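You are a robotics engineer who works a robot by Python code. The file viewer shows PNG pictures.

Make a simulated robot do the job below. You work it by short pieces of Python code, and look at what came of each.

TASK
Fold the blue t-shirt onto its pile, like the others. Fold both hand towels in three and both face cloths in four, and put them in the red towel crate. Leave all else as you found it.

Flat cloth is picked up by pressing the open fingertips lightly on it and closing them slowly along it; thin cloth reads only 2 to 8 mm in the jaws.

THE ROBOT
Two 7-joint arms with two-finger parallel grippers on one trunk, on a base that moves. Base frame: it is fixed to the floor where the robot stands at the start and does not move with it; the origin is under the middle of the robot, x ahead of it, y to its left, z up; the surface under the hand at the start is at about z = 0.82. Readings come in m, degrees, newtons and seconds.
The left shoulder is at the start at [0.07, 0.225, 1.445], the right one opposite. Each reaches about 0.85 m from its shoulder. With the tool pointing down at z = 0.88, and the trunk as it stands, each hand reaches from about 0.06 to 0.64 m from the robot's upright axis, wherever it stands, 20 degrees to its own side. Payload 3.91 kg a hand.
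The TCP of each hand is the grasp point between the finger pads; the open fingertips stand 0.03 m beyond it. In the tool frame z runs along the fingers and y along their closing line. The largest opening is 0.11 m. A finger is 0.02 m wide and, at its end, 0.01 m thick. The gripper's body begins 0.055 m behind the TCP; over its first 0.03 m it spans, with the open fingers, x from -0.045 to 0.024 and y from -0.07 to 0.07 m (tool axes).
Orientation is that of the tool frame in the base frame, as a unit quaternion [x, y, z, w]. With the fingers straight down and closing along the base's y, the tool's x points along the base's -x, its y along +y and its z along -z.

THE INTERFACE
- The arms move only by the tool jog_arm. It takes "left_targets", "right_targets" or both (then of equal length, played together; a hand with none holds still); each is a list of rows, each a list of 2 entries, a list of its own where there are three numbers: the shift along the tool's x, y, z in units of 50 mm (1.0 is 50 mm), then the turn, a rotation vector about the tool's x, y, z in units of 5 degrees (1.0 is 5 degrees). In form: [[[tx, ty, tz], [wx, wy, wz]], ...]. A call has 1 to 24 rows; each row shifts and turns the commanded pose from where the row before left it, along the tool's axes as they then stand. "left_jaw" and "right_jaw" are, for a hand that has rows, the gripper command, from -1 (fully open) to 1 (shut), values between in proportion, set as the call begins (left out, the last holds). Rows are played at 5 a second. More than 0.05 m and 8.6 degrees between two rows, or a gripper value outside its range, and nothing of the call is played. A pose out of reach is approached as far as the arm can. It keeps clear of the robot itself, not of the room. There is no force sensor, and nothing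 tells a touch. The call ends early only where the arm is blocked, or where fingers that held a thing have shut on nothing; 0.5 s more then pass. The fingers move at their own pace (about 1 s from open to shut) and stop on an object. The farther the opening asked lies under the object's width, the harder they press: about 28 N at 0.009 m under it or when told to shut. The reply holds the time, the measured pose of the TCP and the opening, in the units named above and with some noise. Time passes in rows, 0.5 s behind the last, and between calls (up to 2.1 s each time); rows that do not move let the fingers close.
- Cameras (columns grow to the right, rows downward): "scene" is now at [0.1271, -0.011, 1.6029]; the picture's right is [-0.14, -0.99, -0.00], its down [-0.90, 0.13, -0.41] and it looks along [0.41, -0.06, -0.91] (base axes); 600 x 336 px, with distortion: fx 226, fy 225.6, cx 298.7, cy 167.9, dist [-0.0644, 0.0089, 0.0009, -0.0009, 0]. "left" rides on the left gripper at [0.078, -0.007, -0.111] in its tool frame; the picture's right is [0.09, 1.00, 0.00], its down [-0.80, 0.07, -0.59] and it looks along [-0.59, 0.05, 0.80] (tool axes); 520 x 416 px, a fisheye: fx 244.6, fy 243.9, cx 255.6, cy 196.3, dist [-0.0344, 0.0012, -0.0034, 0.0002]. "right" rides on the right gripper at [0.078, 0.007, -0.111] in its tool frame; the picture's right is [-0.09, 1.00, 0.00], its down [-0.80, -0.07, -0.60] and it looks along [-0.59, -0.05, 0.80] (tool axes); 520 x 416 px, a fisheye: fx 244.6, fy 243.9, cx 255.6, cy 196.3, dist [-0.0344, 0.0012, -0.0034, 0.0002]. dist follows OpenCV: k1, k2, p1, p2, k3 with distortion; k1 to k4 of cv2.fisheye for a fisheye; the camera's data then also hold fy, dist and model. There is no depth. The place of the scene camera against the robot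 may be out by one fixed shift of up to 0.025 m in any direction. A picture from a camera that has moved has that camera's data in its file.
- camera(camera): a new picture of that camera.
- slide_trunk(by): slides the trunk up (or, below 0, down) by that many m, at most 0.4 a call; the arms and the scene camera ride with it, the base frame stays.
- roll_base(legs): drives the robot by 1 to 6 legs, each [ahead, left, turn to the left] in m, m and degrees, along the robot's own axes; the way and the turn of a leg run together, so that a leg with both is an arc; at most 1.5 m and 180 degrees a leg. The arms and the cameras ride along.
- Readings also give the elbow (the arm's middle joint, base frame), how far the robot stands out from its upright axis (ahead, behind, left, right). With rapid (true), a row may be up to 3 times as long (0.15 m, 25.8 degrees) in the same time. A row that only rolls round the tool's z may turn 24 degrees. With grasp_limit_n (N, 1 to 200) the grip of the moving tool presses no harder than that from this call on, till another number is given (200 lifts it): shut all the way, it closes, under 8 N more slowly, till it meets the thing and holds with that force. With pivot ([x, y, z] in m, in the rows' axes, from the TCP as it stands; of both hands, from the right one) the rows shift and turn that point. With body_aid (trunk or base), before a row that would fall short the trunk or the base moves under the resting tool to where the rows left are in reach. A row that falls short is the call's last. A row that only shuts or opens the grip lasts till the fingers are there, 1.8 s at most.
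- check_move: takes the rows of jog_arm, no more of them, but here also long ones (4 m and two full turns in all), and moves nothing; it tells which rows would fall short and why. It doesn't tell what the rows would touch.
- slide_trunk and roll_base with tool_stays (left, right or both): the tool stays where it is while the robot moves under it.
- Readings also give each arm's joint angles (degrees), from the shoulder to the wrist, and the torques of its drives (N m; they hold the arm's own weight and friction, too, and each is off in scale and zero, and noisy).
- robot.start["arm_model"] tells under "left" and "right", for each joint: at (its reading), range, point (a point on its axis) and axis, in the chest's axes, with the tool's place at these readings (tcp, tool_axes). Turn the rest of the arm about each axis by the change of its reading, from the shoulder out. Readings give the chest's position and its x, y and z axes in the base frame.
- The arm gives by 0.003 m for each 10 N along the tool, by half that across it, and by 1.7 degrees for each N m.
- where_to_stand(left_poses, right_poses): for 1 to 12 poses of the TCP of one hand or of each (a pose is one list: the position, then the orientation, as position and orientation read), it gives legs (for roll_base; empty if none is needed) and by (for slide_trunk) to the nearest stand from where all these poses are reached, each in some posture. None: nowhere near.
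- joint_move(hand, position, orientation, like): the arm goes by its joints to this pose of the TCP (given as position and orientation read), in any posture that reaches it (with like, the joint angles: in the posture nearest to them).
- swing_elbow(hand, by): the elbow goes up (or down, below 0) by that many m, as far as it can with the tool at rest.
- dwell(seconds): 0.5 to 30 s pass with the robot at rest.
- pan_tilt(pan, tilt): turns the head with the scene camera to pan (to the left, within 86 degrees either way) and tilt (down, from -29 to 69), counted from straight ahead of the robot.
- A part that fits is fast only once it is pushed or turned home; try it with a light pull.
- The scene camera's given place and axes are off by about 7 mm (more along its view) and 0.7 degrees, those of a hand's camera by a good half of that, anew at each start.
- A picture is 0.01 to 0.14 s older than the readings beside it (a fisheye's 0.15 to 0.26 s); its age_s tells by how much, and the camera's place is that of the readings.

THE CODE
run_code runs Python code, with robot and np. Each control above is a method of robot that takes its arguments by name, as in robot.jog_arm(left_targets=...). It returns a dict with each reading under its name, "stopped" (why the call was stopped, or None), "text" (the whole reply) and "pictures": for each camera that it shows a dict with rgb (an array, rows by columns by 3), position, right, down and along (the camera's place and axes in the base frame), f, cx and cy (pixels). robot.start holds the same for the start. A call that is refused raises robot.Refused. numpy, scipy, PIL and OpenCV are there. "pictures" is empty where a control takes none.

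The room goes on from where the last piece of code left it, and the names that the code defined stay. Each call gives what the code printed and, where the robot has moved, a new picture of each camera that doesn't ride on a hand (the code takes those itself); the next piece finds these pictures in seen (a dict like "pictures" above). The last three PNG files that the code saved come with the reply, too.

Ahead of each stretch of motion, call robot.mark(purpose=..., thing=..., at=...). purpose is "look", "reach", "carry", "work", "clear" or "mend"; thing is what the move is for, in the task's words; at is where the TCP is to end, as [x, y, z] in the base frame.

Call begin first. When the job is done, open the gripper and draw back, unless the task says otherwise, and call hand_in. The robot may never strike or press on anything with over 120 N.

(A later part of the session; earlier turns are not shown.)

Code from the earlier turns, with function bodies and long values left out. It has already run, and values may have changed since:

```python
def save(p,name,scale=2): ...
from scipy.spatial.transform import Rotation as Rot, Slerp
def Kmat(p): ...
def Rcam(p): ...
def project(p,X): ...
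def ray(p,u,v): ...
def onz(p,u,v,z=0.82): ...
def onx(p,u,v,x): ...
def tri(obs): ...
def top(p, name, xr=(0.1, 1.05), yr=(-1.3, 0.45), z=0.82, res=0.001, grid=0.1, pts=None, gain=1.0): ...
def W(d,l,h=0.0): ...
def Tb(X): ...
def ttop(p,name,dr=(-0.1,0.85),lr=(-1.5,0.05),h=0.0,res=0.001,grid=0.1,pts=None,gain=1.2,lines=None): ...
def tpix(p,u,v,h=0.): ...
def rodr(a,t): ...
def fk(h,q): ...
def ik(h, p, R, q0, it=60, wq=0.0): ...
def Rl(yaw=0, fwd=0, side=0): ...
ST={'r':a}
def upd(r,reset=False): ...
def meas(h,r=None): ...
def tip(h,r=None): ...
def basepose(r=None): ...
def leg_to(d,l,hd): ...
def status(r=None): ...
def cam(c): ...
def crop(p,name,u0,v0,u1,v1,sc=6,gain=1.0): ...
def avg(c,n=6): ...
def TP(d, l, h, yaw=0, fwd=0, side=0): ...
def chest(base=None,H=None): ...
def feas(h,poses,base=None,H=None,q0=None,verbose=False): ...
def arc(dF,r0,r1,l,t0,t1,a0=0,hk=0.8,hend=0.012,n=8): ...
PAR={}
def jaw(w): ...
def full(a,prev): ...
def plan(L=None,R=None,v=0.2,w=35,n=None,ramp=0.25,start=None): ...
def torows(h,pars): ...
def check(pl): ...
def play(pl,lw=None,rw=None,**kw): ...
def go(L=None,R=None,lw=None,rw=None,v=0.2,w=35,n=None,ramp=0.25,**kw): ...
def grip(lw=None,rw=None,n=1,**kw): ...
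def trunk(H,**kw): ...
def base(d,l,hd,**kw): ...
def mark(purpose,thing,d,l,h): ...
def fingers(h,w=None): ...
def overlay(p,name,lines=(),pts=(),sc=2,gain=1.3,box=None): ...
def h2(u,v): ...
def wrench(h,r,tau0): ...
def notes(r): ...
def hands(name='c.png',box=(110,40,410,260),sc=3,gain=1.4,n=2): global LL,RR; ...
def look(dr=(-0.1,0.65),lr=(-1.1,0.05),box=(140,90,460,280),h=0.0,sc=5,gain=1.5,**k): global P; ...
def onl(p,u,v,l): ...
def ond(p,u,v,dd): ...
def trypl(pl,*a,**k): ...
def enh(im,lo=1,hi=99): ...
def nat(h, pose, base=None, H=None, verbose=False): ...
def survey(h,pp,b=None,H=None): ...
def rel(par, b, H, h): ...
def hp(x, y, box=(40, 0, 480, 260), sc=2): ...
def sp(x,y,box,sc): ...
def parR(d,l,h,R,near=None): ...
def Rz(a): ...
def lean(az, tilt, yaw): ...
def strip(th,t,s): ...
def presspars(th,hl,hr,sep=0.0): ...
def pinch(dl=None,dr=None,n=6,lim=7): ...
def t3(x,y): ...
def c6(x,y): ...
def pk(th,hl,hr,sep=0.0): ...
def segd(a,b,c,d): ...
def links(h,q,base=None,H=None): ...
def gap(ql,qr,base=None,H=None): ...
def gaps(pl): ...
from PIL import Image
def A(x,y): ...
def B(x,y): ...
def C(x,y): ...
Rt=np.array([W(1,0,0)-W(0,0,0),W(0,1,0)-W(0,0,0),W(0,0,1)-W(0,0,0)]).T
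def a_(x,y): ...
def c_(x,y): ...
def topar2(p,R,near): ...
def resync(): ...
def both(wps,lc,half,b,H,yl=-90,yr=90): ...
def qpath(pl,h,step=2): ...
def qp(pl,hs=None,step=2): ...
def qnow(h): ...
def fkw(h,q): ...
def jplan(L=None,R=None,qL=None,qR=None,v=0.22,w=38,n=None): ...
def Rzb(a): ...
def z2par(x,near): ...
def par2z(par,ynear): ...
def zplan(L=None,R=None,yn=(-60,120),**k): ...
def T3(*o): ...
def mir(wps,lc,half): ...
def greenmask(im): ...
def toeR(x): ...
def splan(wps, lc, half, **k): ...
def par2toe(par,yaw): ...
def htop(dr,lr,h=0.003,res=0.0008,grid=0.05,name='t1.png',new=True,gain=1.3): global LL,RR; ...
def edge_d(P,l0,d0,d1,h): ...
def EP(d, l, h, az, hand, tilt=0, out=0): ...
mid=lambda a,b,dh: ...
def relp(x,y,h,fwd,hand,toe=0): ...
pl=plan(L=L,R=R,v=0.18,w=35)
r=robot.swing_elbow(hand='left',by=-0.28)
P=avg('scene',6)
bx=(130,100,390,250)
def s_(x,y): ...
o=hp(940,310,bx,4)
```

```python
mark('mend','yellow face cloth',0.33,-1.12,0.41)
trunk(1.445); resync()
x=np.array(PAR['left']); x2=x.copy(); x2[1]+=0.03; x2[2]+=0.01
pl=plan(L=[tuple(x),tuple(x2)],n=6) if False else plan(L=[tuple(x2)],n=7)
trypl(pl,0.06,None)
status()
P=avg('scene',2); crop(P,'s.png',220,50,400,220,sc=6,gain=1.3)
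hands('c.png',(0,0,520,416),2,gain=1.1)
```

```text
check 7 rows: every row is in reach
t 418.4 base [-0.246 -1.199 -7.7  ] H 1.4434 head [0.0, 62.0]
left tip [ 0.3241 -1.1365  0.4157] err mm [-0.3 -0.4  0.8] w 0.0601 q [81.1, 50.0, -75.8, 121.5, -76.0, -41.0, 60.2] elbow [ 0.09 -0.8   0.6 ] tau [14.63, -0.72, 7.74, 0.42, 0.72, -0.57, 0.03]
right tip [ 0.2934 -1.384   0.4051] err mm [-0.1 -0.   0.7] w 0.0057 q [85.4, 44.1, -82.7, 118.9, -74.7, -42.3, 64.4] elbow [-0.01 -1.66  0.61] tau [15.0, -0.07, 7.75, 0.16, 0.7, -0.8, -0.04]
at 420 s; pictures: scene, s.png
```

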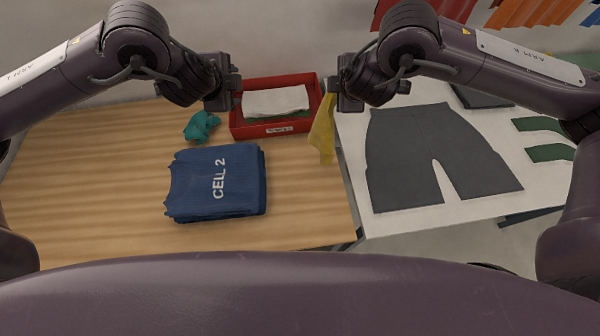

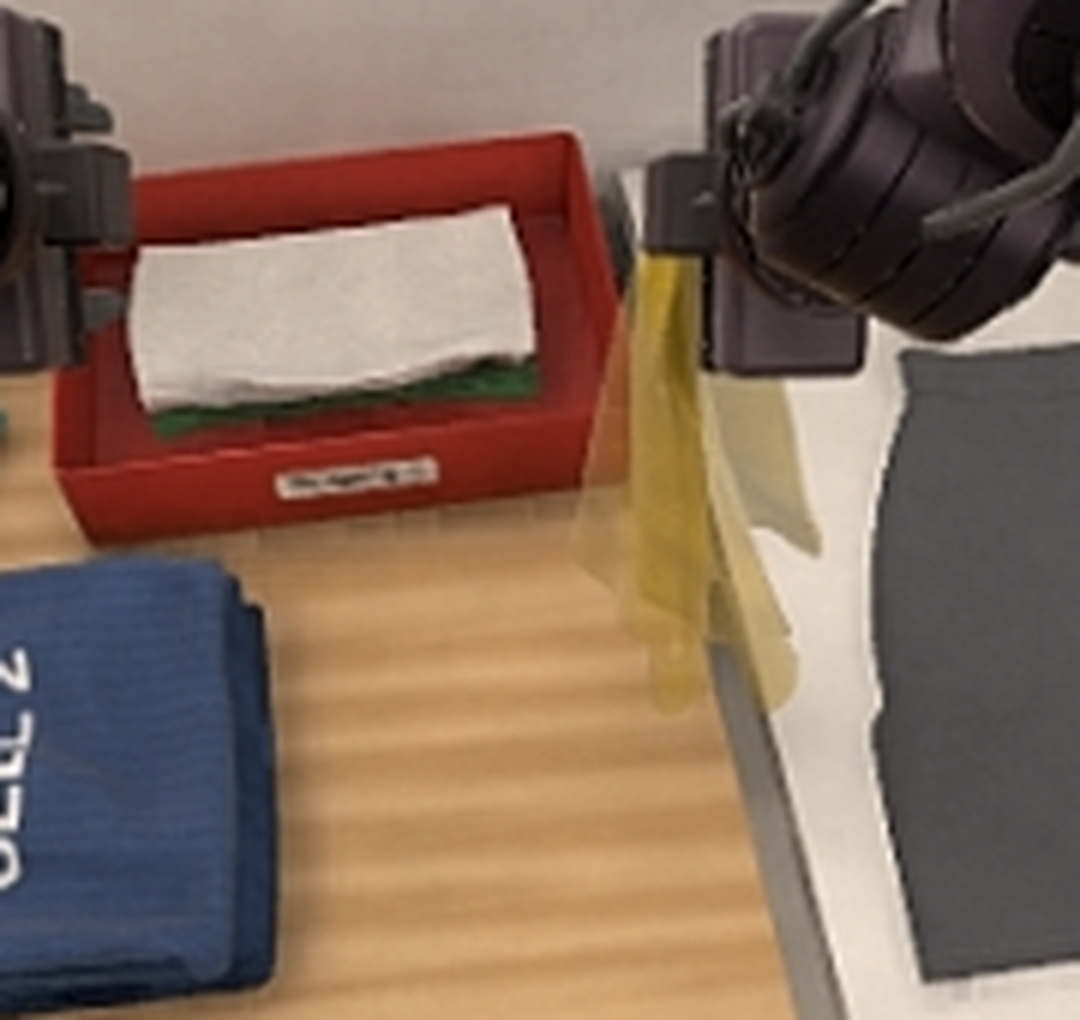

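View /workdir/runs/start0/c.png

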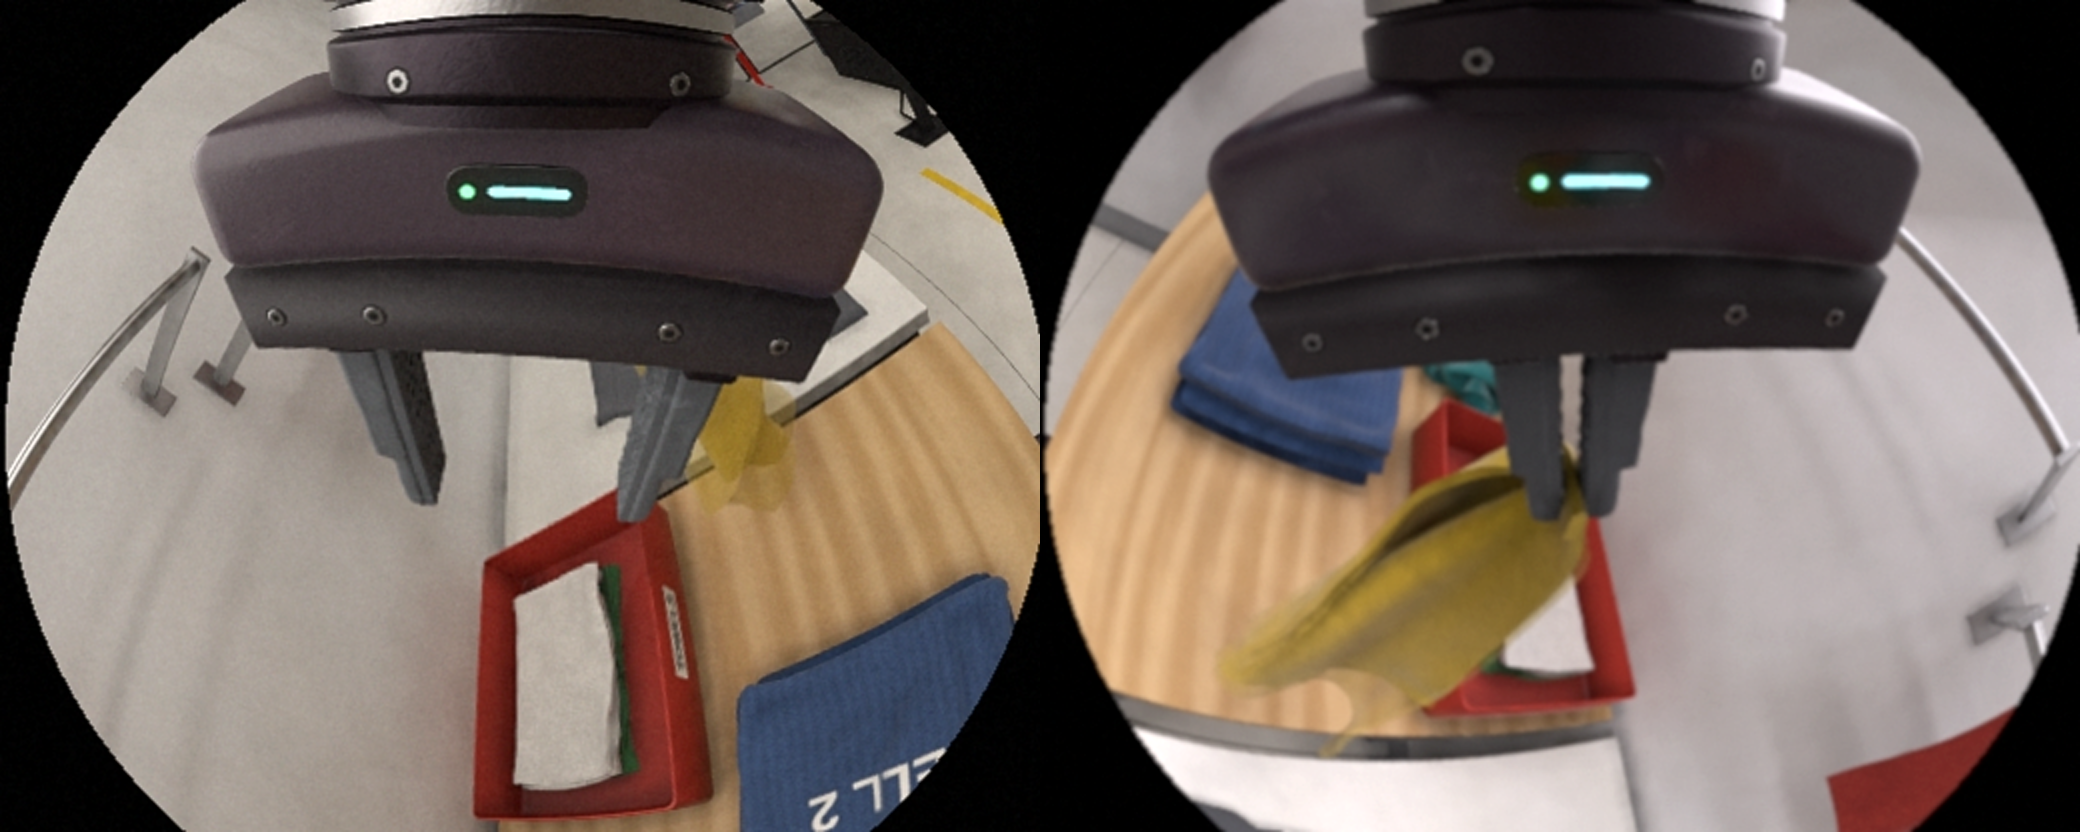

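```python
def rplan(L=None,R=None,v=0.2,w=38,n=None):
    # waypoints are pars; position by spline, orientation by slerp
    from scipy.spatial.transform import Slerp
    from scipy.interpolate import PchipInterpolator
    T={h:[np.array(PAR[h],float)]+[np.array(x,float) for x in wp] for h,wp in (('left',L),('right',R)) if wp is not None}
    m=len(next(iter(T.values()))); seg=np.zeros(m-1)
    for h,ps in T.items():
        for i in range(m-1):
            a,b=TP(*ps[i]),TP(*ps[i+1])
            seg[i]=max(seg[i],np.linalg.norm(a[0]-b[0])/v,np.linalg.norm(ps[i][:3]-ps[i+1][:3])/v,np.degrees(Rot.from_matrix(a[1].T@b[1]).magnitude())/w,1e-3)
    t=np.concatenate([[0],np.cumsum(seg)])
    if n is None: n=max(2,int(np.ceil(t[-1]*5*1.17)))
    u=np.arange(1,n+1)/n; s=(0.7*u+0.3*(3*u*u-2*u**3))*t[-1]; s[-1]=t[-1]
    out={}
    for h,ps in T.items():
        pos=PchipInterpolator(t,np.array([p[:3] for p in ps]))(s)
        Rs=Slerp(t,Rot.from_matrix([TP(*p)[1] for p in ps]))(s).as_matrix()
        nr=np.array([np.interp(s,t,[p[k] for p in ps]) for k in range(6)]).T
        out[h]=np.array([topar2(W(*p)-0.03*Rm[:,2],Rm,nn) for p,Rm,nn in zip(pos,Rs,nr)]); out[h][-1]=ps[-1]
    return out
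pl=rplan(L=[relp(0.57,0.17,0.30,20,'left',62)],R=[relp(0.60,-0.06,0.53,98,'right',12)],v=0.2,w=35)
qp(pl); gaps(pl); check(pl)
```

```text
left maxerr 0.0012
  q3 [-75 -74 -74 -75 -76 -79] -79
  q4 [121 119 112 102  89  76] 76
  q5 [-67 -53 -43 -38 -38 -39] -39
  q6 [-37 -24  -7  12  29  44] 43
  q7 [52 40 31 26 21 16] 15
right maxerr 0.0124
  q3 [ -83  -86  -99 -132 -145 -145] -144
  q4 [120 123 127 127 122 116] 115
  q5 [-71 -60 -33   7  56  80] 80
  q6 [-46 -55 -62 -66 -67 -63] -62
  q7 [ 62  54  37  23 -12 -32] -32
gap [0.181 0.198 0.222 0.245 0.264 0.28 ] q [ 62.  57. -79.  76. -39.  44.  16.] [ 105.   27. -145.  116.   80.  -63.  -32.]
check 11 rows: every row is in reach
at 422 s; pictures: scene
```

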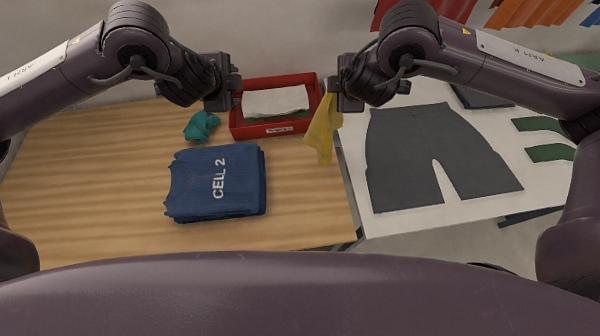

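```python
tr=relp(0.60,-0.06,0.53,75,'right',12)
e,q1=feas('right',[TP(*tr)],q0=np.array([35,15,-15,120,0,-70,-75.]))
print(e,np.round(q1))
q1=q1[-1]; q0=qnow('right')
for t in np.linspace(0,1,7):
    p,Rm=fkw('right',q0+(q1-q0)*t); print(np.round(Tb(p+0.03*Rm[:,2]),3),np.round(Rt.T@Rm[:,2],2),np.round(Rt.T@Rm[:,0],2))
```

```text
[0.00295374] [[ 22.  18. -33. 125.  14. -64. -70.]]
[ 0.291 -1.383  0.407] [ 0.71 -0.02 -0.7 ] [-0.08 -1.   -0.05]
[ 0.294 -1.284  0.424] [ 0.76  0.22 -0.61] [ 0.21 -0.97 -0.1 ]
[ 0.295 -1.216  0.463] [ 0.79  0.39 -0.47] [ 0.38 -0.92 -0.11]
[ 0.301 -1.19   0.511] [ 0.84  0.44 -0.32] [ 0.43 -0.9  -0.1 ]
[ 0.316 -1.207  0.548] [ 0.9   0.39 -0.21] [ 0.38 -0.92 -0.09]
[ 0.333 -1.261  0.557] [ 0.95  0.25 -0.18] [ 0.24 -0.97 -0.08]
[ 0.34  -1.339  0.53 ] [ 0.96  0.08 -0.25] [ 0.07 -1.   -0.05]
at 422 s; pictures: none, as the robot has not moved
```

```python
mark('reach','yellow face cloth',0.33,-0.55,0.28)
pl=rplan(L=[relp(0.57,0.22,0.30,15,'left',62)],v=0.2,w=38); trypl(pl,0.06)
def jmove(h,par,like):
    p,Rm=TP(*par)
    r=robot.joint_move(hand=h,position=p.tolist(),orientation=Rot.from_matrix(Rm).as_quat().tolist(),like=[float(x) for x in like])
    upd(r); print(r['stopped']); PAR[h]=np.array(par,float); resync()
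jmove('right',tr,q1)
status()
base(-0.215,-0.60,0)
upd(robot.pan_tilt(pan=0,tilt=50))
resync(); status()
```

```text
check 10 rows: every row is in reach
None
t 427.9 base [-0.246 -1.199 -7.7  ] H 1.4442 head [0.0, 62.0]
left tip [ 0.3475 -1.0567  0.3009] err mm [0. 0. 0.] w 0.0601 q [64.4, 56.5, -79.1, 67.9, -50.8, 50.4, 10.1] elbow [ 0.05 -0.77  0.55] tau [17.32, 3.96, 7.71, 1.87, 0.72, 0.72, 0.05]
right tip [ 0.3398 -1.3389  0.5297] err mm [0. 0. 0.] w 0.0056 q [69.4, 49.2, -70.3, 125.3, -25.9, -62.0, 12.2] elbow [-0.04 -1.67  0.56] tau [13.59, 1.42, 8.3, 1.46, 1.51, -0.28, -0.01]
t 433.3 base [-0.214 -0.594 -0.2  ] H 1.4443 head [0.0, 50.2]
left tip [ 0.3565 -0.3781  0.3008] err mm [0. 0. 0.] w 0.0601 q [64.4, 56.5, -79.1, 67.9, -50.8, 50.4, 10.1] elbow [ 0.02 -0.13  0.55] tau [17.1, 4.19, 7.57, 1.94, 0.75, 0.76, 0.07]
right tip [ 0.3868 -0.6588  0.5297] err mm [0. 0. 0.] w 0.0056 q [69.4, 49.1, -70.2, 125.3, -26.0, -62.0, 12.3] elbow [ 0.05 -1.04  0.56] tau [13.96, 1.25, 8.25, 1.28, 1.55, -0.23, -0.11]
at 433 s; pictures: scene
```

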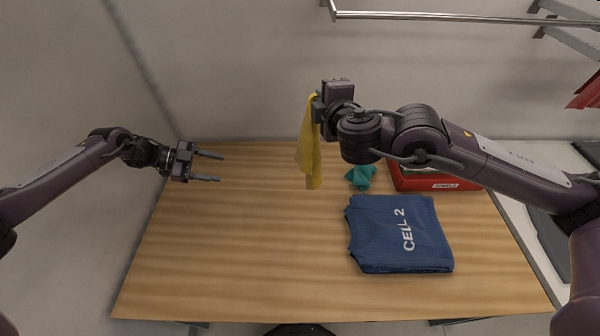

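```python
a=cam('scene'); b=cam('scene'); print(np.abs(a['rgb'].astype(float)-b['rgb'])[140:195,285:330].mean(), ST['r']['time'])
P=avg('scene',4); crop(P,'s.png',275,80,345,200,sc=9,gain=1.4)
LL=avg('left',3); RR=avg('right',3)
Image.fromarray(np.hstack([LL['rgb'],RR['rgb']]).astype(np.uint8)).resize((2080,832),Image.BICUBIC).save('c.png')
```

```text
1.6257239057239057 433.3
at 436 s; pictures: s.png
```

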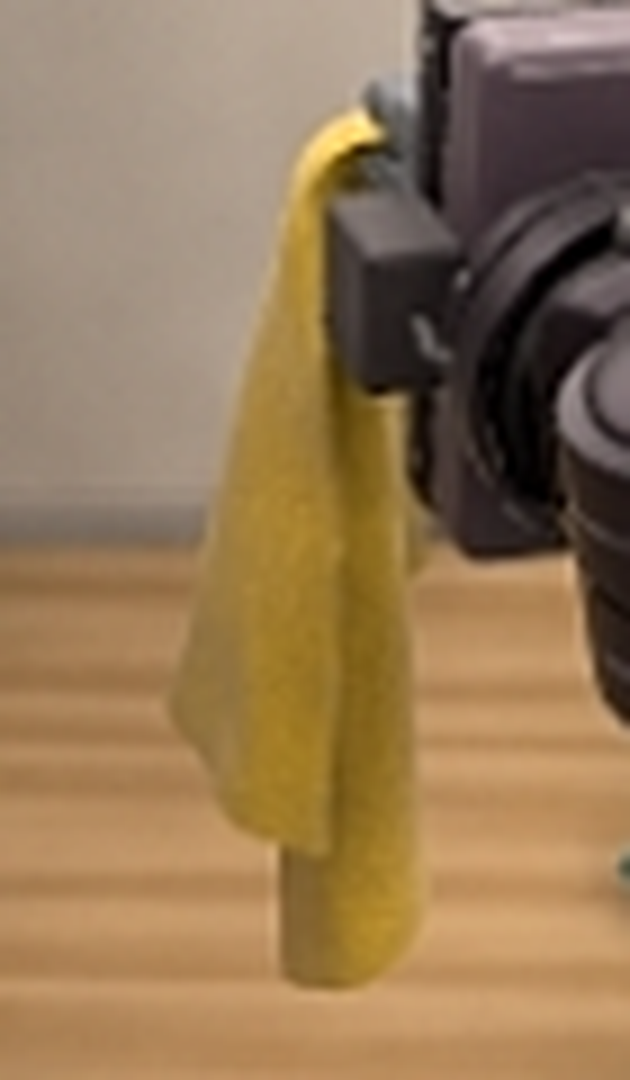

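View /workdir/runs/start0/c.png

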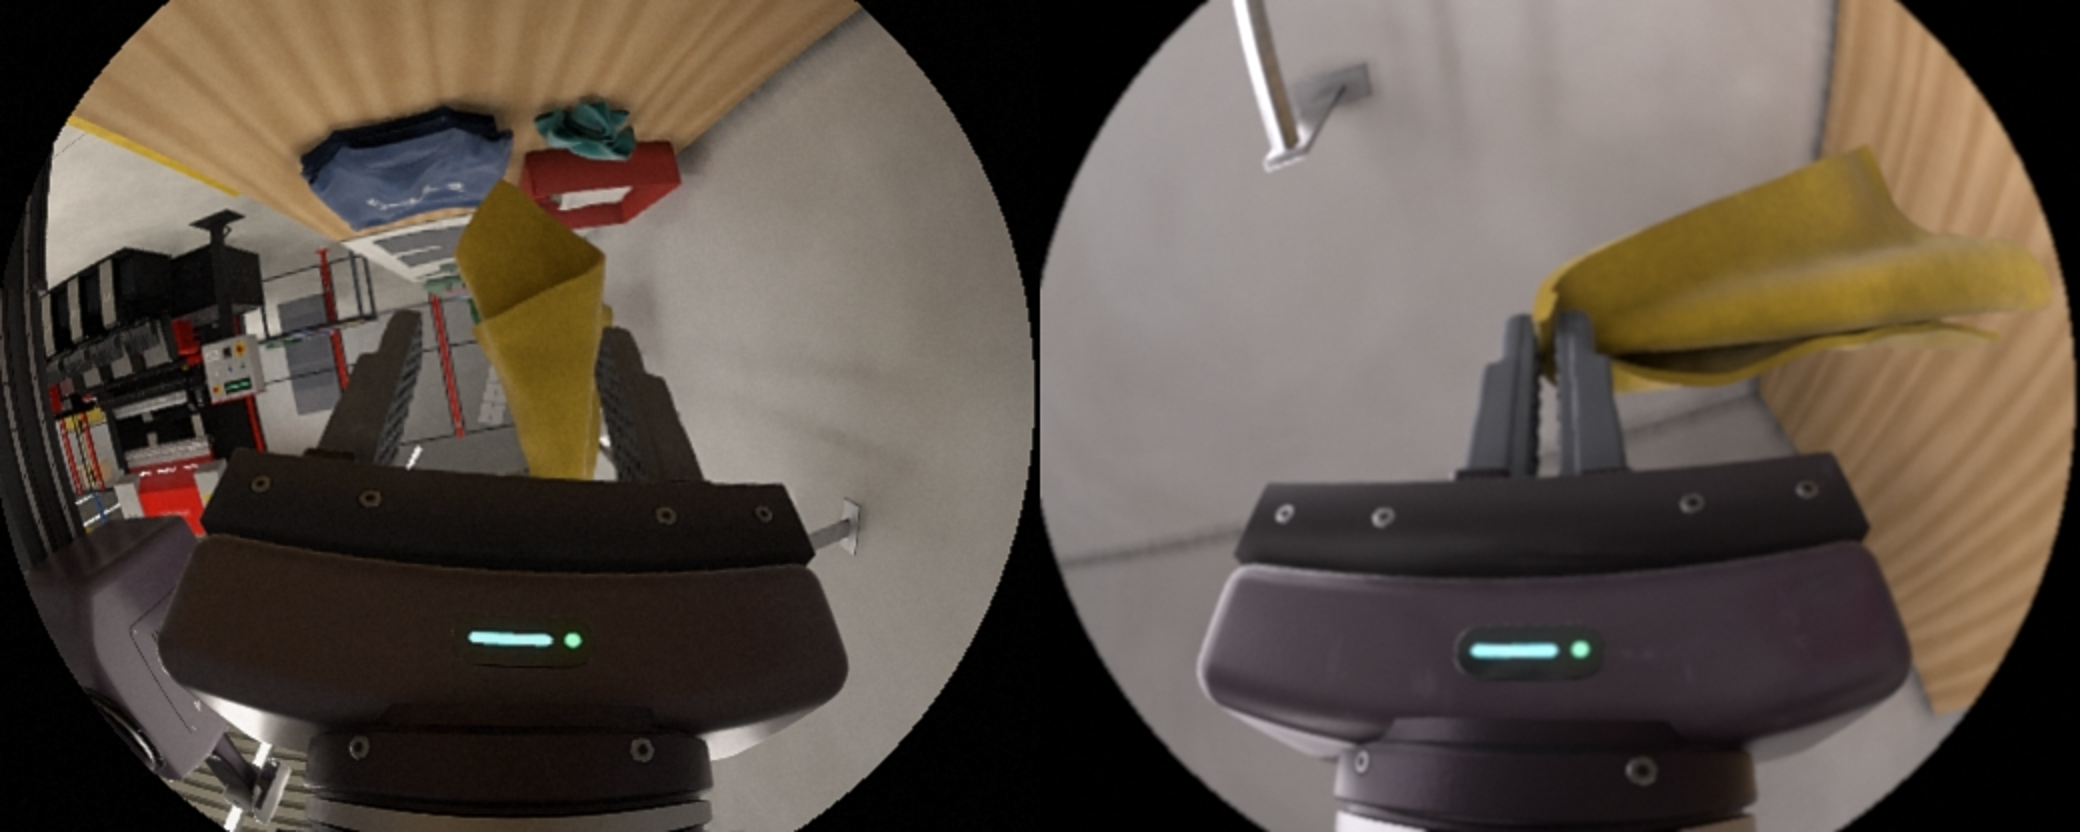

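```python
def s_(x,y): return (P,275+(x+.5)/9-.5,80+(y+.5)/9-.5)
def l_(x,y): return (LL,(x+.5)/2-.5,(y+.5)/2-.5)
def r_(x,y): return (RR,(x-1040+.5)/2-.5,(y+.5)/2-.5)
print('A',T3(s_(330,855),l_(474,326),r_(1998,337)),T3(l_(474,326),r_(1998,337)))
print('far end',T3(s_(168,700),l_(605,262)))
for xy in ((280,842),(235,820),(205,770)):
    best=min(((np.abs(np.concatenate(tri([s_(*xy),l_(474+t*131,326-t*64)])[1])-np.array([0,0,0,0])).sum(),t) for t in np.linspace(0,1,41)))
    print(xy,best,T3(s_(*xy),l_(474+best[1]*131,326-best[1]*64)))
print('body near',T3(s_(330,990),l_(457,255)),T3(s_(400,970),l_(457,255)),T3(r_(2048,295),l_(457,255)))
print('D',T3(s_(425,920),l_(503,180)),T3(r_(2030,262),l_(503,180)))
print('C',T3(r_(1868,147),l_(612,312)))
print(np.round(PAR['right'],3))
```

```text
A (array([ 0.336 , -0.6353,  0.2965]), [[0.4, 0.5], [0.2, 0.1], [-1.1, 0.3]]) (array([ 0.3353, -0.6365,  0.2962]), [[-0.2, -0.0], [-0.2, -0.1]])
far end (array([ 0.4407, -0.5806,  0.2622]), [[-0.2, -1.1], [-2.1, -1.3]])
(280, 842) (np.float64(0.30000000000000004), np.float64(0.07500000000000001)) (array([ 0.345 , -0.6188,  0.294 ]), [[0.0, 0.1], [0.1, 0.1]])
(235, 820) (np.float64(0.30000000000000004), np.float64(0.17500000000000002)) (array([ 0.3563, -0.6045,  0.291 ]), [[0.0, 0.1], [0.1, 0.1]])
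(205, 770) (np.float64(0.1), np.float64(0.45)) (array([ 0.3857, -0.5946,  0.2822]), [[-0.0, -0.0], [-0.1, -0.0]])
body near (array([ 0.3311, -0.6371,  0.2322]), [[0.0, -0.3], [-0.6, -0.2]]) (array([ 0.334 , -0.6605,  0.2315]), [[-0.1, 1.2], [1.9, 0.9]]) (array([ 0.332 , -0.6575,  0.2297]), [[0.5, 0.5], [0.5, -0.0]])
D (array([ 0.394 , -0.6775,  0.1669]), [[-0.3, 3.0], [4.8, 2.5]]) (array([ 0.378 , -0.6466,  0.1679]), [[-2.7, -2.2], [-3.2, -0.3]])
C (array([ 0.4661, -0.6844,  0.3039]), [[-1.8, -0.2], [-1.1, -0.7]])
[  0.387  -0.659   0.53  127.874  70.707  39.136]
at 436 s; pictures: none, as the robot has not moved
```

```python
pr=EP(0.31,-0.66,0.52,92,'right',72,0)
pl=rplan(R=[pr],L=[EP(0.36,-0.43,0.29,0,'left',3,65)],v=0.15,w=32)
qp(pl); gaps(pl); trypl(pl); status()
```

```text
left maxerr 0.0002
  q3 [-80 -80 -80 -80 -80 -81 -81 -81] -81
  q4 [67 66 65 64 63 62 61 60] 59
  q5 [-51 -52 -52 -53 -54 -54 -55 -55] -54
  q6 [51 51 51 52 52 52 53 53] 53
  q7 [10 11 12 13 14 15 16 17] 17
right maxerr 0.0009
  q3 [-71 -71 -70 -70 -70 -71 -73 -77] -76
  q4 [126 127 126 122 117 110 103  96] 96
  q5 [-23 -20 -19 -20 -23 -28 -34 -39] -39
  q6 [-56 -41 -24  -6  11  26  39  48] 48
  q7 [  9   5   0  -4  -9 -15 -22 -29] -28
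gap [0.33 0.33 0.33 0.33 0.33 0.33 0.33 0.33] q [ 66.  46. -81.  60. -55.  53.  17.] [ 81.  58. -77.  96. -39.  48. -29.]
check 15 rows: every row is in reach
t 440.1 base [-0.214 -0.594 -0.2  ] H 1.4433 head [0.0, 50.1]
left tip [ 0.36   -0.4306  0.29  ] err mm [-0.1 -0.6  0. ] w 0.0601 q [65.1, 47.3, -79.9, 61.2, -55.1, 52.6, 17.1] elbow [ 0.06 -0.17  0.53] tau [19.08, 2.67, 6.92, 2.26, 0.6, 0.77, 0.04]
right tip [ 0.3105 -0.6607  0.5203] err mm [ 0.4 -0.7  0.2] w 0.0056 q [81.2, 58.5, -76.9, 97.3, -38.6, 48.1, -27.8] elbow [ 0.03 -1.07  0.6 ] tau [15.02, 0.9, 8.78, 0.25, 1.63, 0.37, -0.09]
at 440 s; pictures: scene
```

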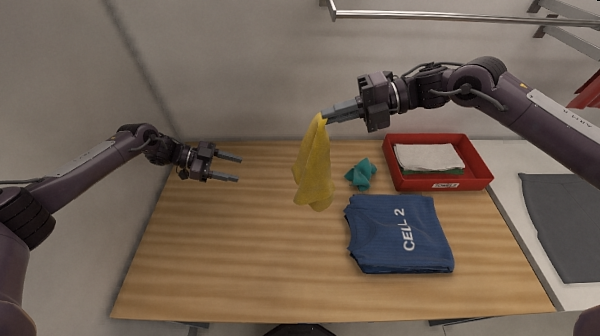

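```python
def tri3(box=(275,100,355,220),sc=9):
    global P,LL,RR,SB
    P=avg('scene',3); crop(P,'s.png',*box,sc=sc,gain=1.4); SB=(box,sc)
    LL=avg('left',2); RR=avg('right',2)
    Image.fromarray(np.clip(np.hstack([LL['rgb'],RR['rgb']])*1.2,0,255).astype(np.uint8)).resize((2080,832),Image.BICUBIC).save('c.png')
def s_(x,y): return (P,SB[0][0]+(x+.5)/SB[1]-.5,SB[0][1]+(y+.5)/SB[1]-.5)
tri3()
```

```text
at 442 s; pictures: s.png
```

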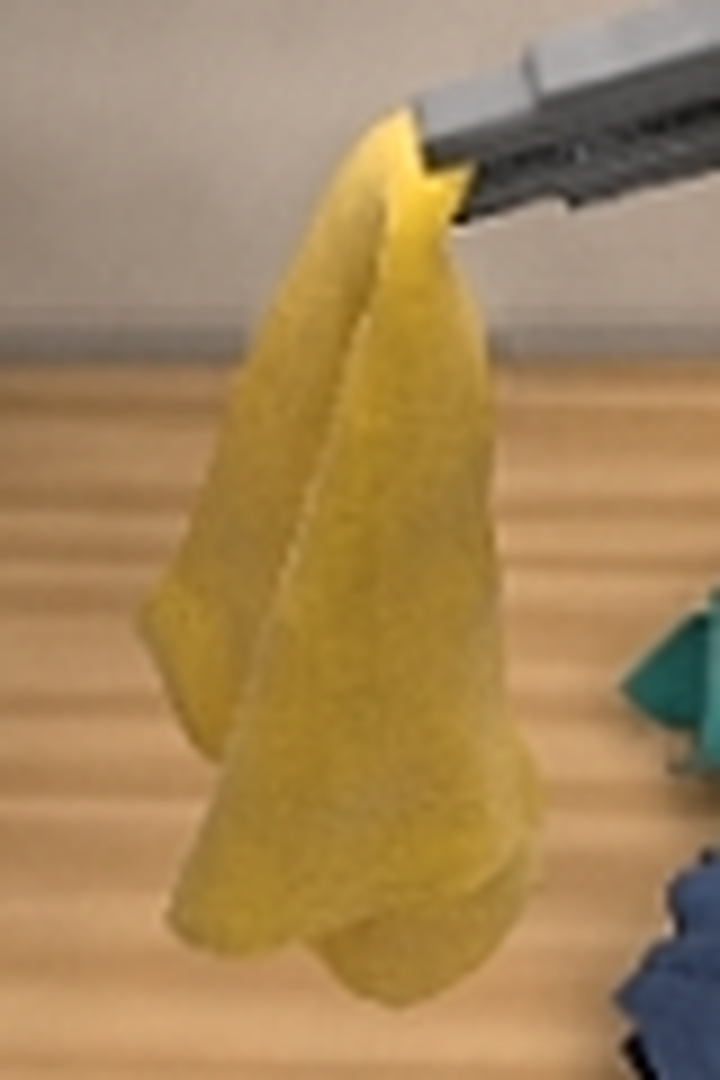

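View /workdir/runs/start0/c.png

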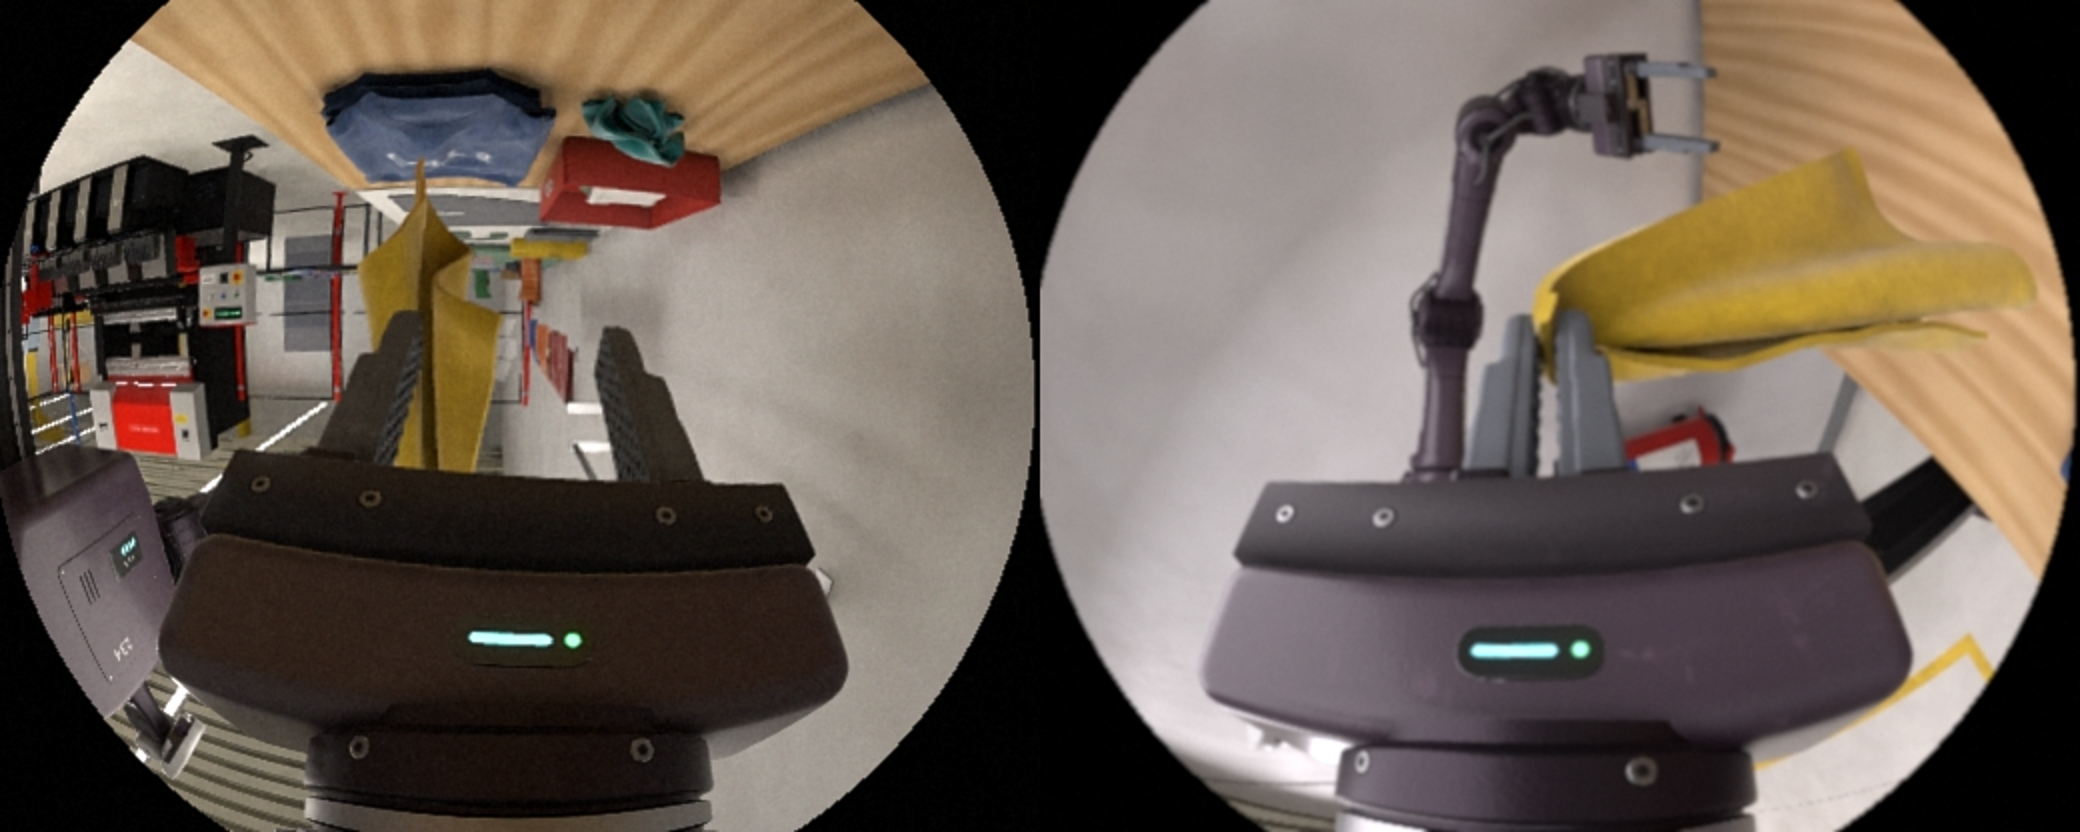

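```python
print('C',T3(l_(500,315),r_(1855,150)),T3(l_(500,315),r_(1855,150),s_(138,618)))
def match(o,poly,f,n=30):
    pts=np.concatenate([np.linspace(a,b,n) for a,b in zip(poly[:-1],poly[1:])])
    es=[np.abs(np.concatenate(tri([o,f(*q)])[1])).sum() for q in pts]; q=pts[int(np.argmin(es))]
    return np.round(Tb(tri([o,f(*q)])[0]),4),np.round(q),round(min(es),1)
hem=[(1855,150),(1866,185),(1880,213),(1905,236),(1940,242)]
for xy in ((480,306),(460,297),(437,283)): print(xy,match(l_(*xy),hem,r_),match(l_(*xy),[(138,618),(170,690),(200,748),(225,765)],s_))
edge=[(1855,150),(1790,172),(1720,198),(1600,248)]
for xy in ((495,350),(489,400),(478,460)): print(xy,match(l_(*xy),edge,r_))
print('fold',T3(l_(360,265),s_(170,915)))
```

```text
C (array([ 0.357 , -0.5902,  0.291 ]), [[-1.4, 0.2], [0.2, -1.3]]) (array([ 0.3587, -0.5798,  0.29  ]), [[-0.0, -0.2], [-5.0, -4.4], [2.1, 2.0]])
(480, 306) (array([ 0.3455, -0.5906,  0.2851]), array([1860.,  164.]), np.float64(0.2)) (array([ 0.3461, -0.582 ,  0.2849]), array([163., 675.]), np.float64(0.3))
(460, 297) (array([ 0.3324, -0.5933,  0.2792]), array([1866.,  184.]), np.float64(0.2)) (array([ 0.3326, -0.5891,  0.2791]), array([186., 720.]), np.float64(0.1))
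(437, 283) (array([ 0.3114, -0.6396,  0.2689]), array([1921.,  239.]), np.float64(0.0)) (array([ 0.3179, -0.6013,  0.2711]), array([224., 764.]), np.float64(3.2))
(495, 350) (array([ 0.3559, -0.6038,  0.3155]), array([1848.,  152.]), np.float64(0.2))
(489, 400) (array([ 0.3526, -0.6172,  0.3537]), array([1824.,  161.]), np.float64(0.2))
(478, 460) (array([ 0.3447, -0.6277,  0.4036]), array([1768.,  180.]), np.float64(0.6))
fold (array([ 0.2689, -0.5838,  0.2589]), [[1.9, 1.0], [-0.3, 1.0]])
at 442 s; pictures: none, as the robot has not moved
```

```python
pr=EP(0.275,-0.665,0.52,108,'right',72,0)
pl=rplan(R=[pr],L=[EP(0.332,-0.53,0.335,-28,'left',0,66)],v=0.1,w=25)
qp(pl); gaps(pl); trypl(pl); status()
```

```text
left maxerr 0.0015
  q3 [ -84  -95 -109 -119] -118
  q4 [58 53 48 44] 44
  q5 [-57 -60 -59 -55] -55
  q6 [56 64 75 84] 84
  q7 [15 11 10 11] 11
right maxerr 0.0004
  q3 [-78 -80 -84 -87] -87
  q4 [96 93 91 89] 89
  q5 [-40 -43 -46 -48] -48
  q6 [50 55 60 64] 64
  q7 [-30 -34 -38 -42] -42
gap [0.33  0.33  0.301 0.269] q [  87.   20. -119.   44.  -55.   84.   11.] [ 90.  53. -87.  89. -48.  64. -42.]
check 7 rows: every row is in reach
t 444.8 base [-0.214 -0.594 -0.2  ] H 1.4433 head [0.0, 50.1]
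left tip [ 0.3321 -0.5314  0.3353] err mm [-0.1 -1.4  0.4] w 0.0601 q [86.9, 20.6, -116.9, 45.0, -59.2, 82.7, 8.2] elbow [ 0.14 -0.29  0.6 ] tau [22.64, 0.01, 5.4, -1.52, 0.19, 0.85, 0.04]
right tip [ 0.2756 -0.6651  0.5203] err mm [ 0.5 -0.2  0.2] w 0.0056 q [89.6, 53.1, -85.7, 90.5, -48.6, 63.6, -41.6] elbow [ 0.05 -1.05  0.62] tau [16.7, -0.13, 8.39, -0.56, 1.13, 0.7, -0.08]
at 445 s; pictures: scene
```

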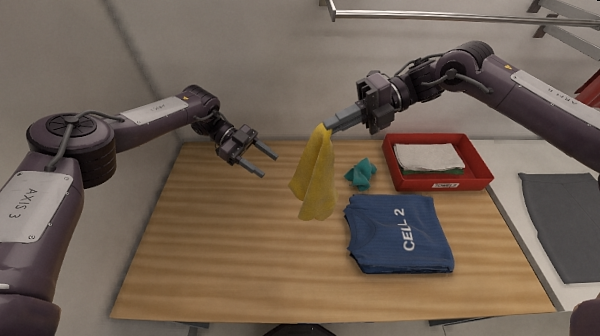

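```python
tri3((260,105,355,230),8)
```

```text
at 447 s; pictures: s.png
```

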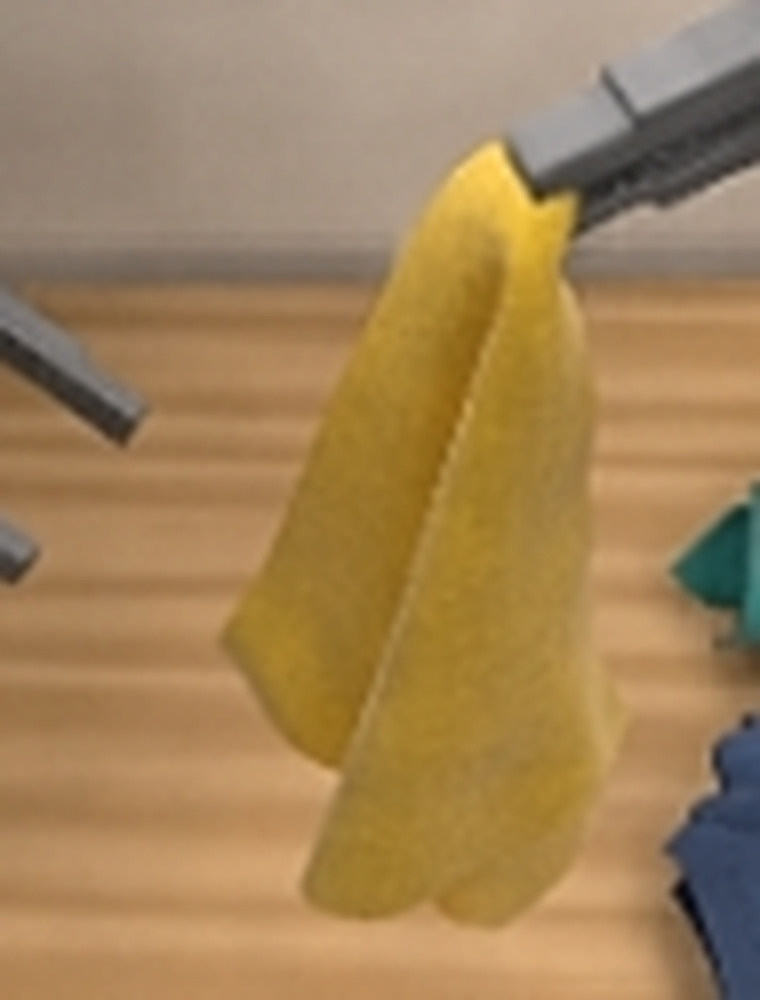

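View /workdir/runs/start0/c.png

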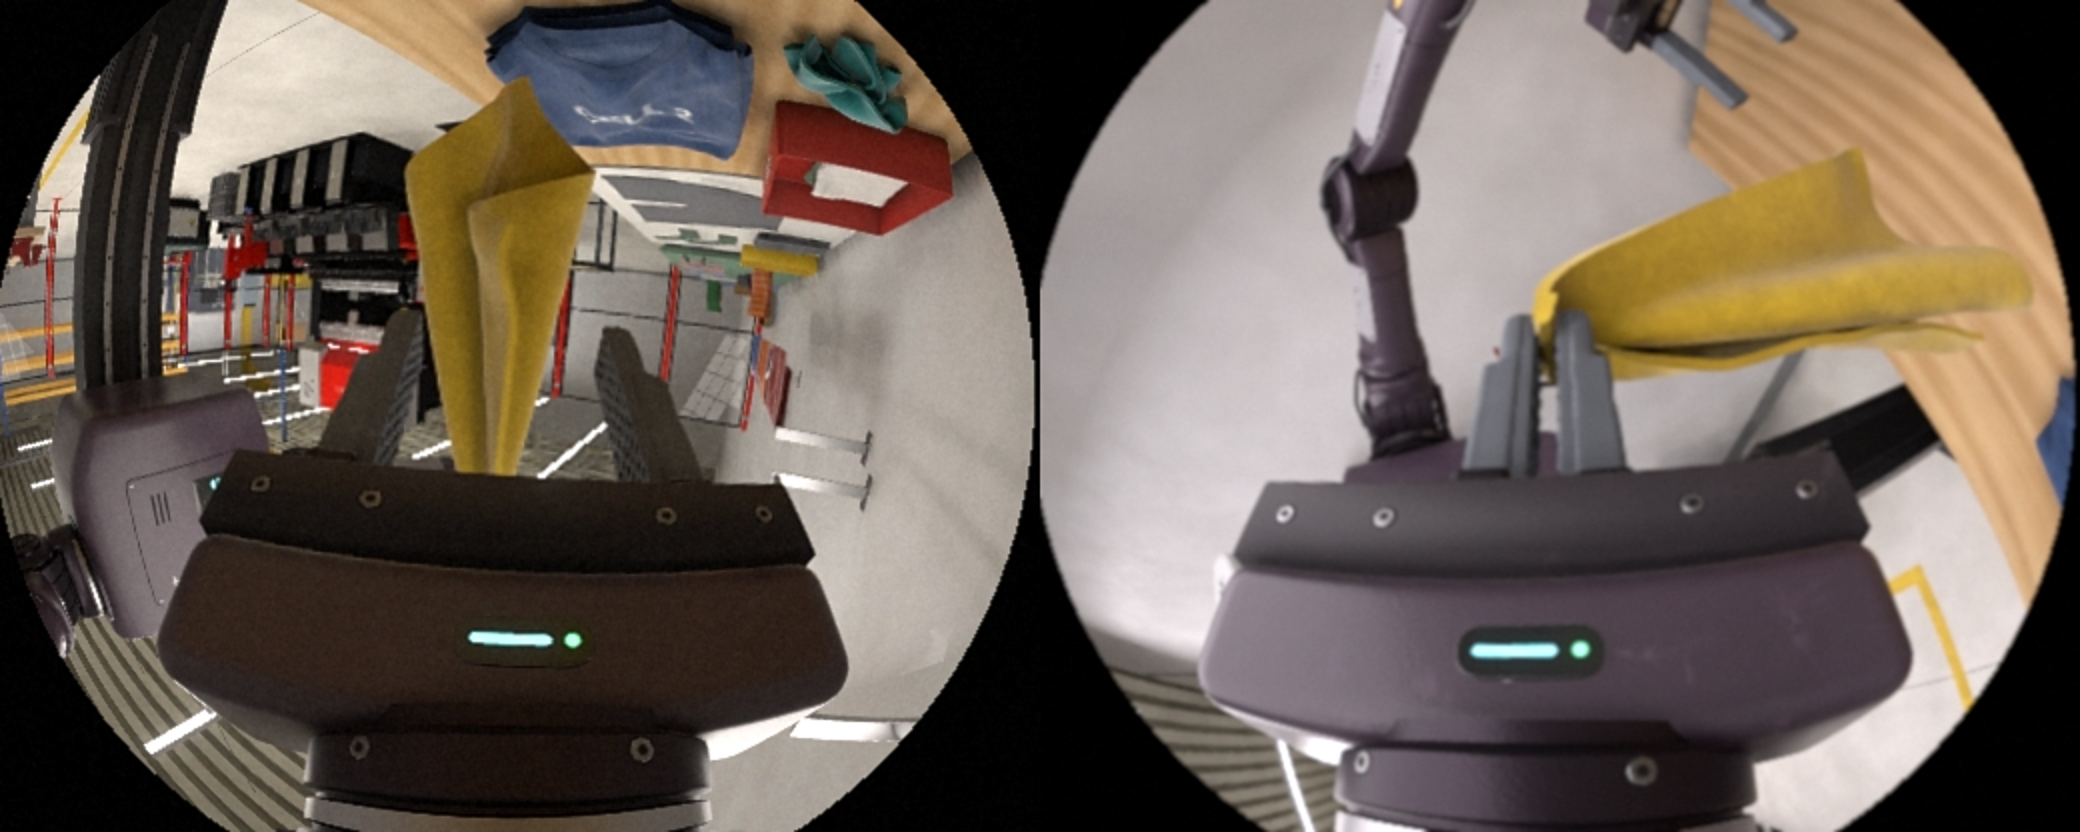

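```python
def tool(h,X):
    p,Rm=meas(h); return np.round(Rm.T@(W(*X)-p)-np.array([0,0,0.03]),4)
Cc=T3(l_(595,172),r_(1857,148)); print(Cc,T3(l_(595,172),r_(1857,148),s_(220,642)),tool('left',Cc[0]))
hem=[(1857,148),(1866,185),(1880,213),(1905,240),(1940,245)]
for xy in ((560,180),(520,190),(490,198),(472,205)):
    m=match(l_(*xy),hem,r_); m2=match(l_(*xy),[(220,642),(255,700),(290,745),(335,770)],s_); print(xy,m,tool('left',m[0]),m2,tool('left',m2[0]))
edge=[(1857,148),(1790,172),(1720,198),(1600,248)]
for xy in ((580,220),(562,280),(540,360)):
    m=match(l_(*xy),edge,r_); m2=match(l_(*xy),[(220,642),(262,570),(330,410),(400,260)],s_); print(xy,m,tool('left',m[0]),m2,tool('left',m2[0]))
```

```text
(array([ 0.3193, -0.5846,  0.2745]), [[-24.1, 8.9], [10.1, -10.8]]) (array([ 0.3194, -0.5747,  0.273 ]), [[-28.2, 4.7], [5.5, -14.2], [2.8, -0.2]]) [0.0338 0.0134 0.0733]
(560, 180) (array([ 0.2849, -0.6586,  0.2554]), array([1940.,  245.]), np.float64(24.0)) [0.0178 0.0175 0.1554] (array([ 0.3264, -0.5687,  0.2706]), array([220., 642.]), np.float64(11.7)) [0.0444 0.0123 0.059 ]
(520, 190) (array([ 0.2728, -0.6541,  0.2583]), array([1939.,  245.]), np.float64(0.1)) [0.0144 0.0047 0.1558] (array([ 0.3148, -0.5671,  0.2786]), array([220., 642.]), np.float64(0.0)) [0.0355 0.0013 0.0594]
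(490, 198) (array([ 0.2937, -0.5804,  0.279 ]), array([1859.,  154.]), np.float64(0.2)) [ 0.0263 -0.0112  0.0789] (array([ 0.2959, -0.5765,  0.2799]), array([245., 684.]), np.float64(0.1)) [ 0.0273 -0.0111  0.0745]
(472, 205) (array([ 0.2672, -0.6097,  0.2761]), array([1879.,  210.]), np.float64(1.0)) [ 0.0132 -0.021   0.115 ] (array([ 0.2824, -0.5838,  0.2815]), array([266., 714.]), np.float64(0.0)) [ 0.0206 -0.0196  0.0854]
(580, 220) (array([ 0.3176, -0.5952,  0.2926]), array([1857.,  148.]), np.float64(36.7)) [0.0131 0.0169 0.0751] (array([ 0.337 , -0.5808,  0.2886]), array([259., 575.]), np.float64(0.1)) [0.0257 0.0273 0.0569]
(562, 280) (array([ 0.3159, -0.6076,  0.3168]), array([1857.,  148.]), np.float64(14.0)) [-0.0138  0.0212  0.0759] (array([ 0.3291, -0.5858,  0.3146]), array([271., 548.]), np.float64(0.3)) [-0.0014  0.0227  0.0536]
(540, 360) (array([ 0.3097, -0.6176,  0.3556]), array([1832.,  157.]), np.float64(0.4)) [-0.054   0.0204  0.0707] (array([ 0.3195, -0.5934,  0.3522]), array([292., 498.]), np.float64(0.5)) [-0.0403  0.0178  0.0484]
at 447 s; pictures: none, as the robot has not moved
```

```python
from PIL import ImageDraw
def epi(p,name,box,sc,obs,gain=1.6):
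    im=Image.fromarray(enh(p['rgb'][box[1]:box[3],box[0]:box[2]]).astype(np.uint8)).resize(((box[2]-box[0])*sc,(box[3]-box[1])*sc),Image.BICUBIC); dr=ImageDraw.Draw(im)
    for o,c in obs:
        r=ray(*o); r=r[1] if isinstance(r,tuple) else r
        for t in np.arange(0.1,0.9,0.004):
            u,v=np.ravel(project(p,np.array(o[0]['position'])+t*r/np.linalg.norm(r)))[:2]; x=(u-box[0]+.5)*sc; y=(v-box[1]+.5)*sc; dr.ellipse([x-1,y-1,x+1,y+1],fill=c)
    im.save(name)
LL=avg('left',5)
epi(LL,'s.png',(190,30,320,200),7,[(r_(1857,148),'red'),(s_(220,642),'blue')])
```

```text
at 447 s; pictures: s.png
```

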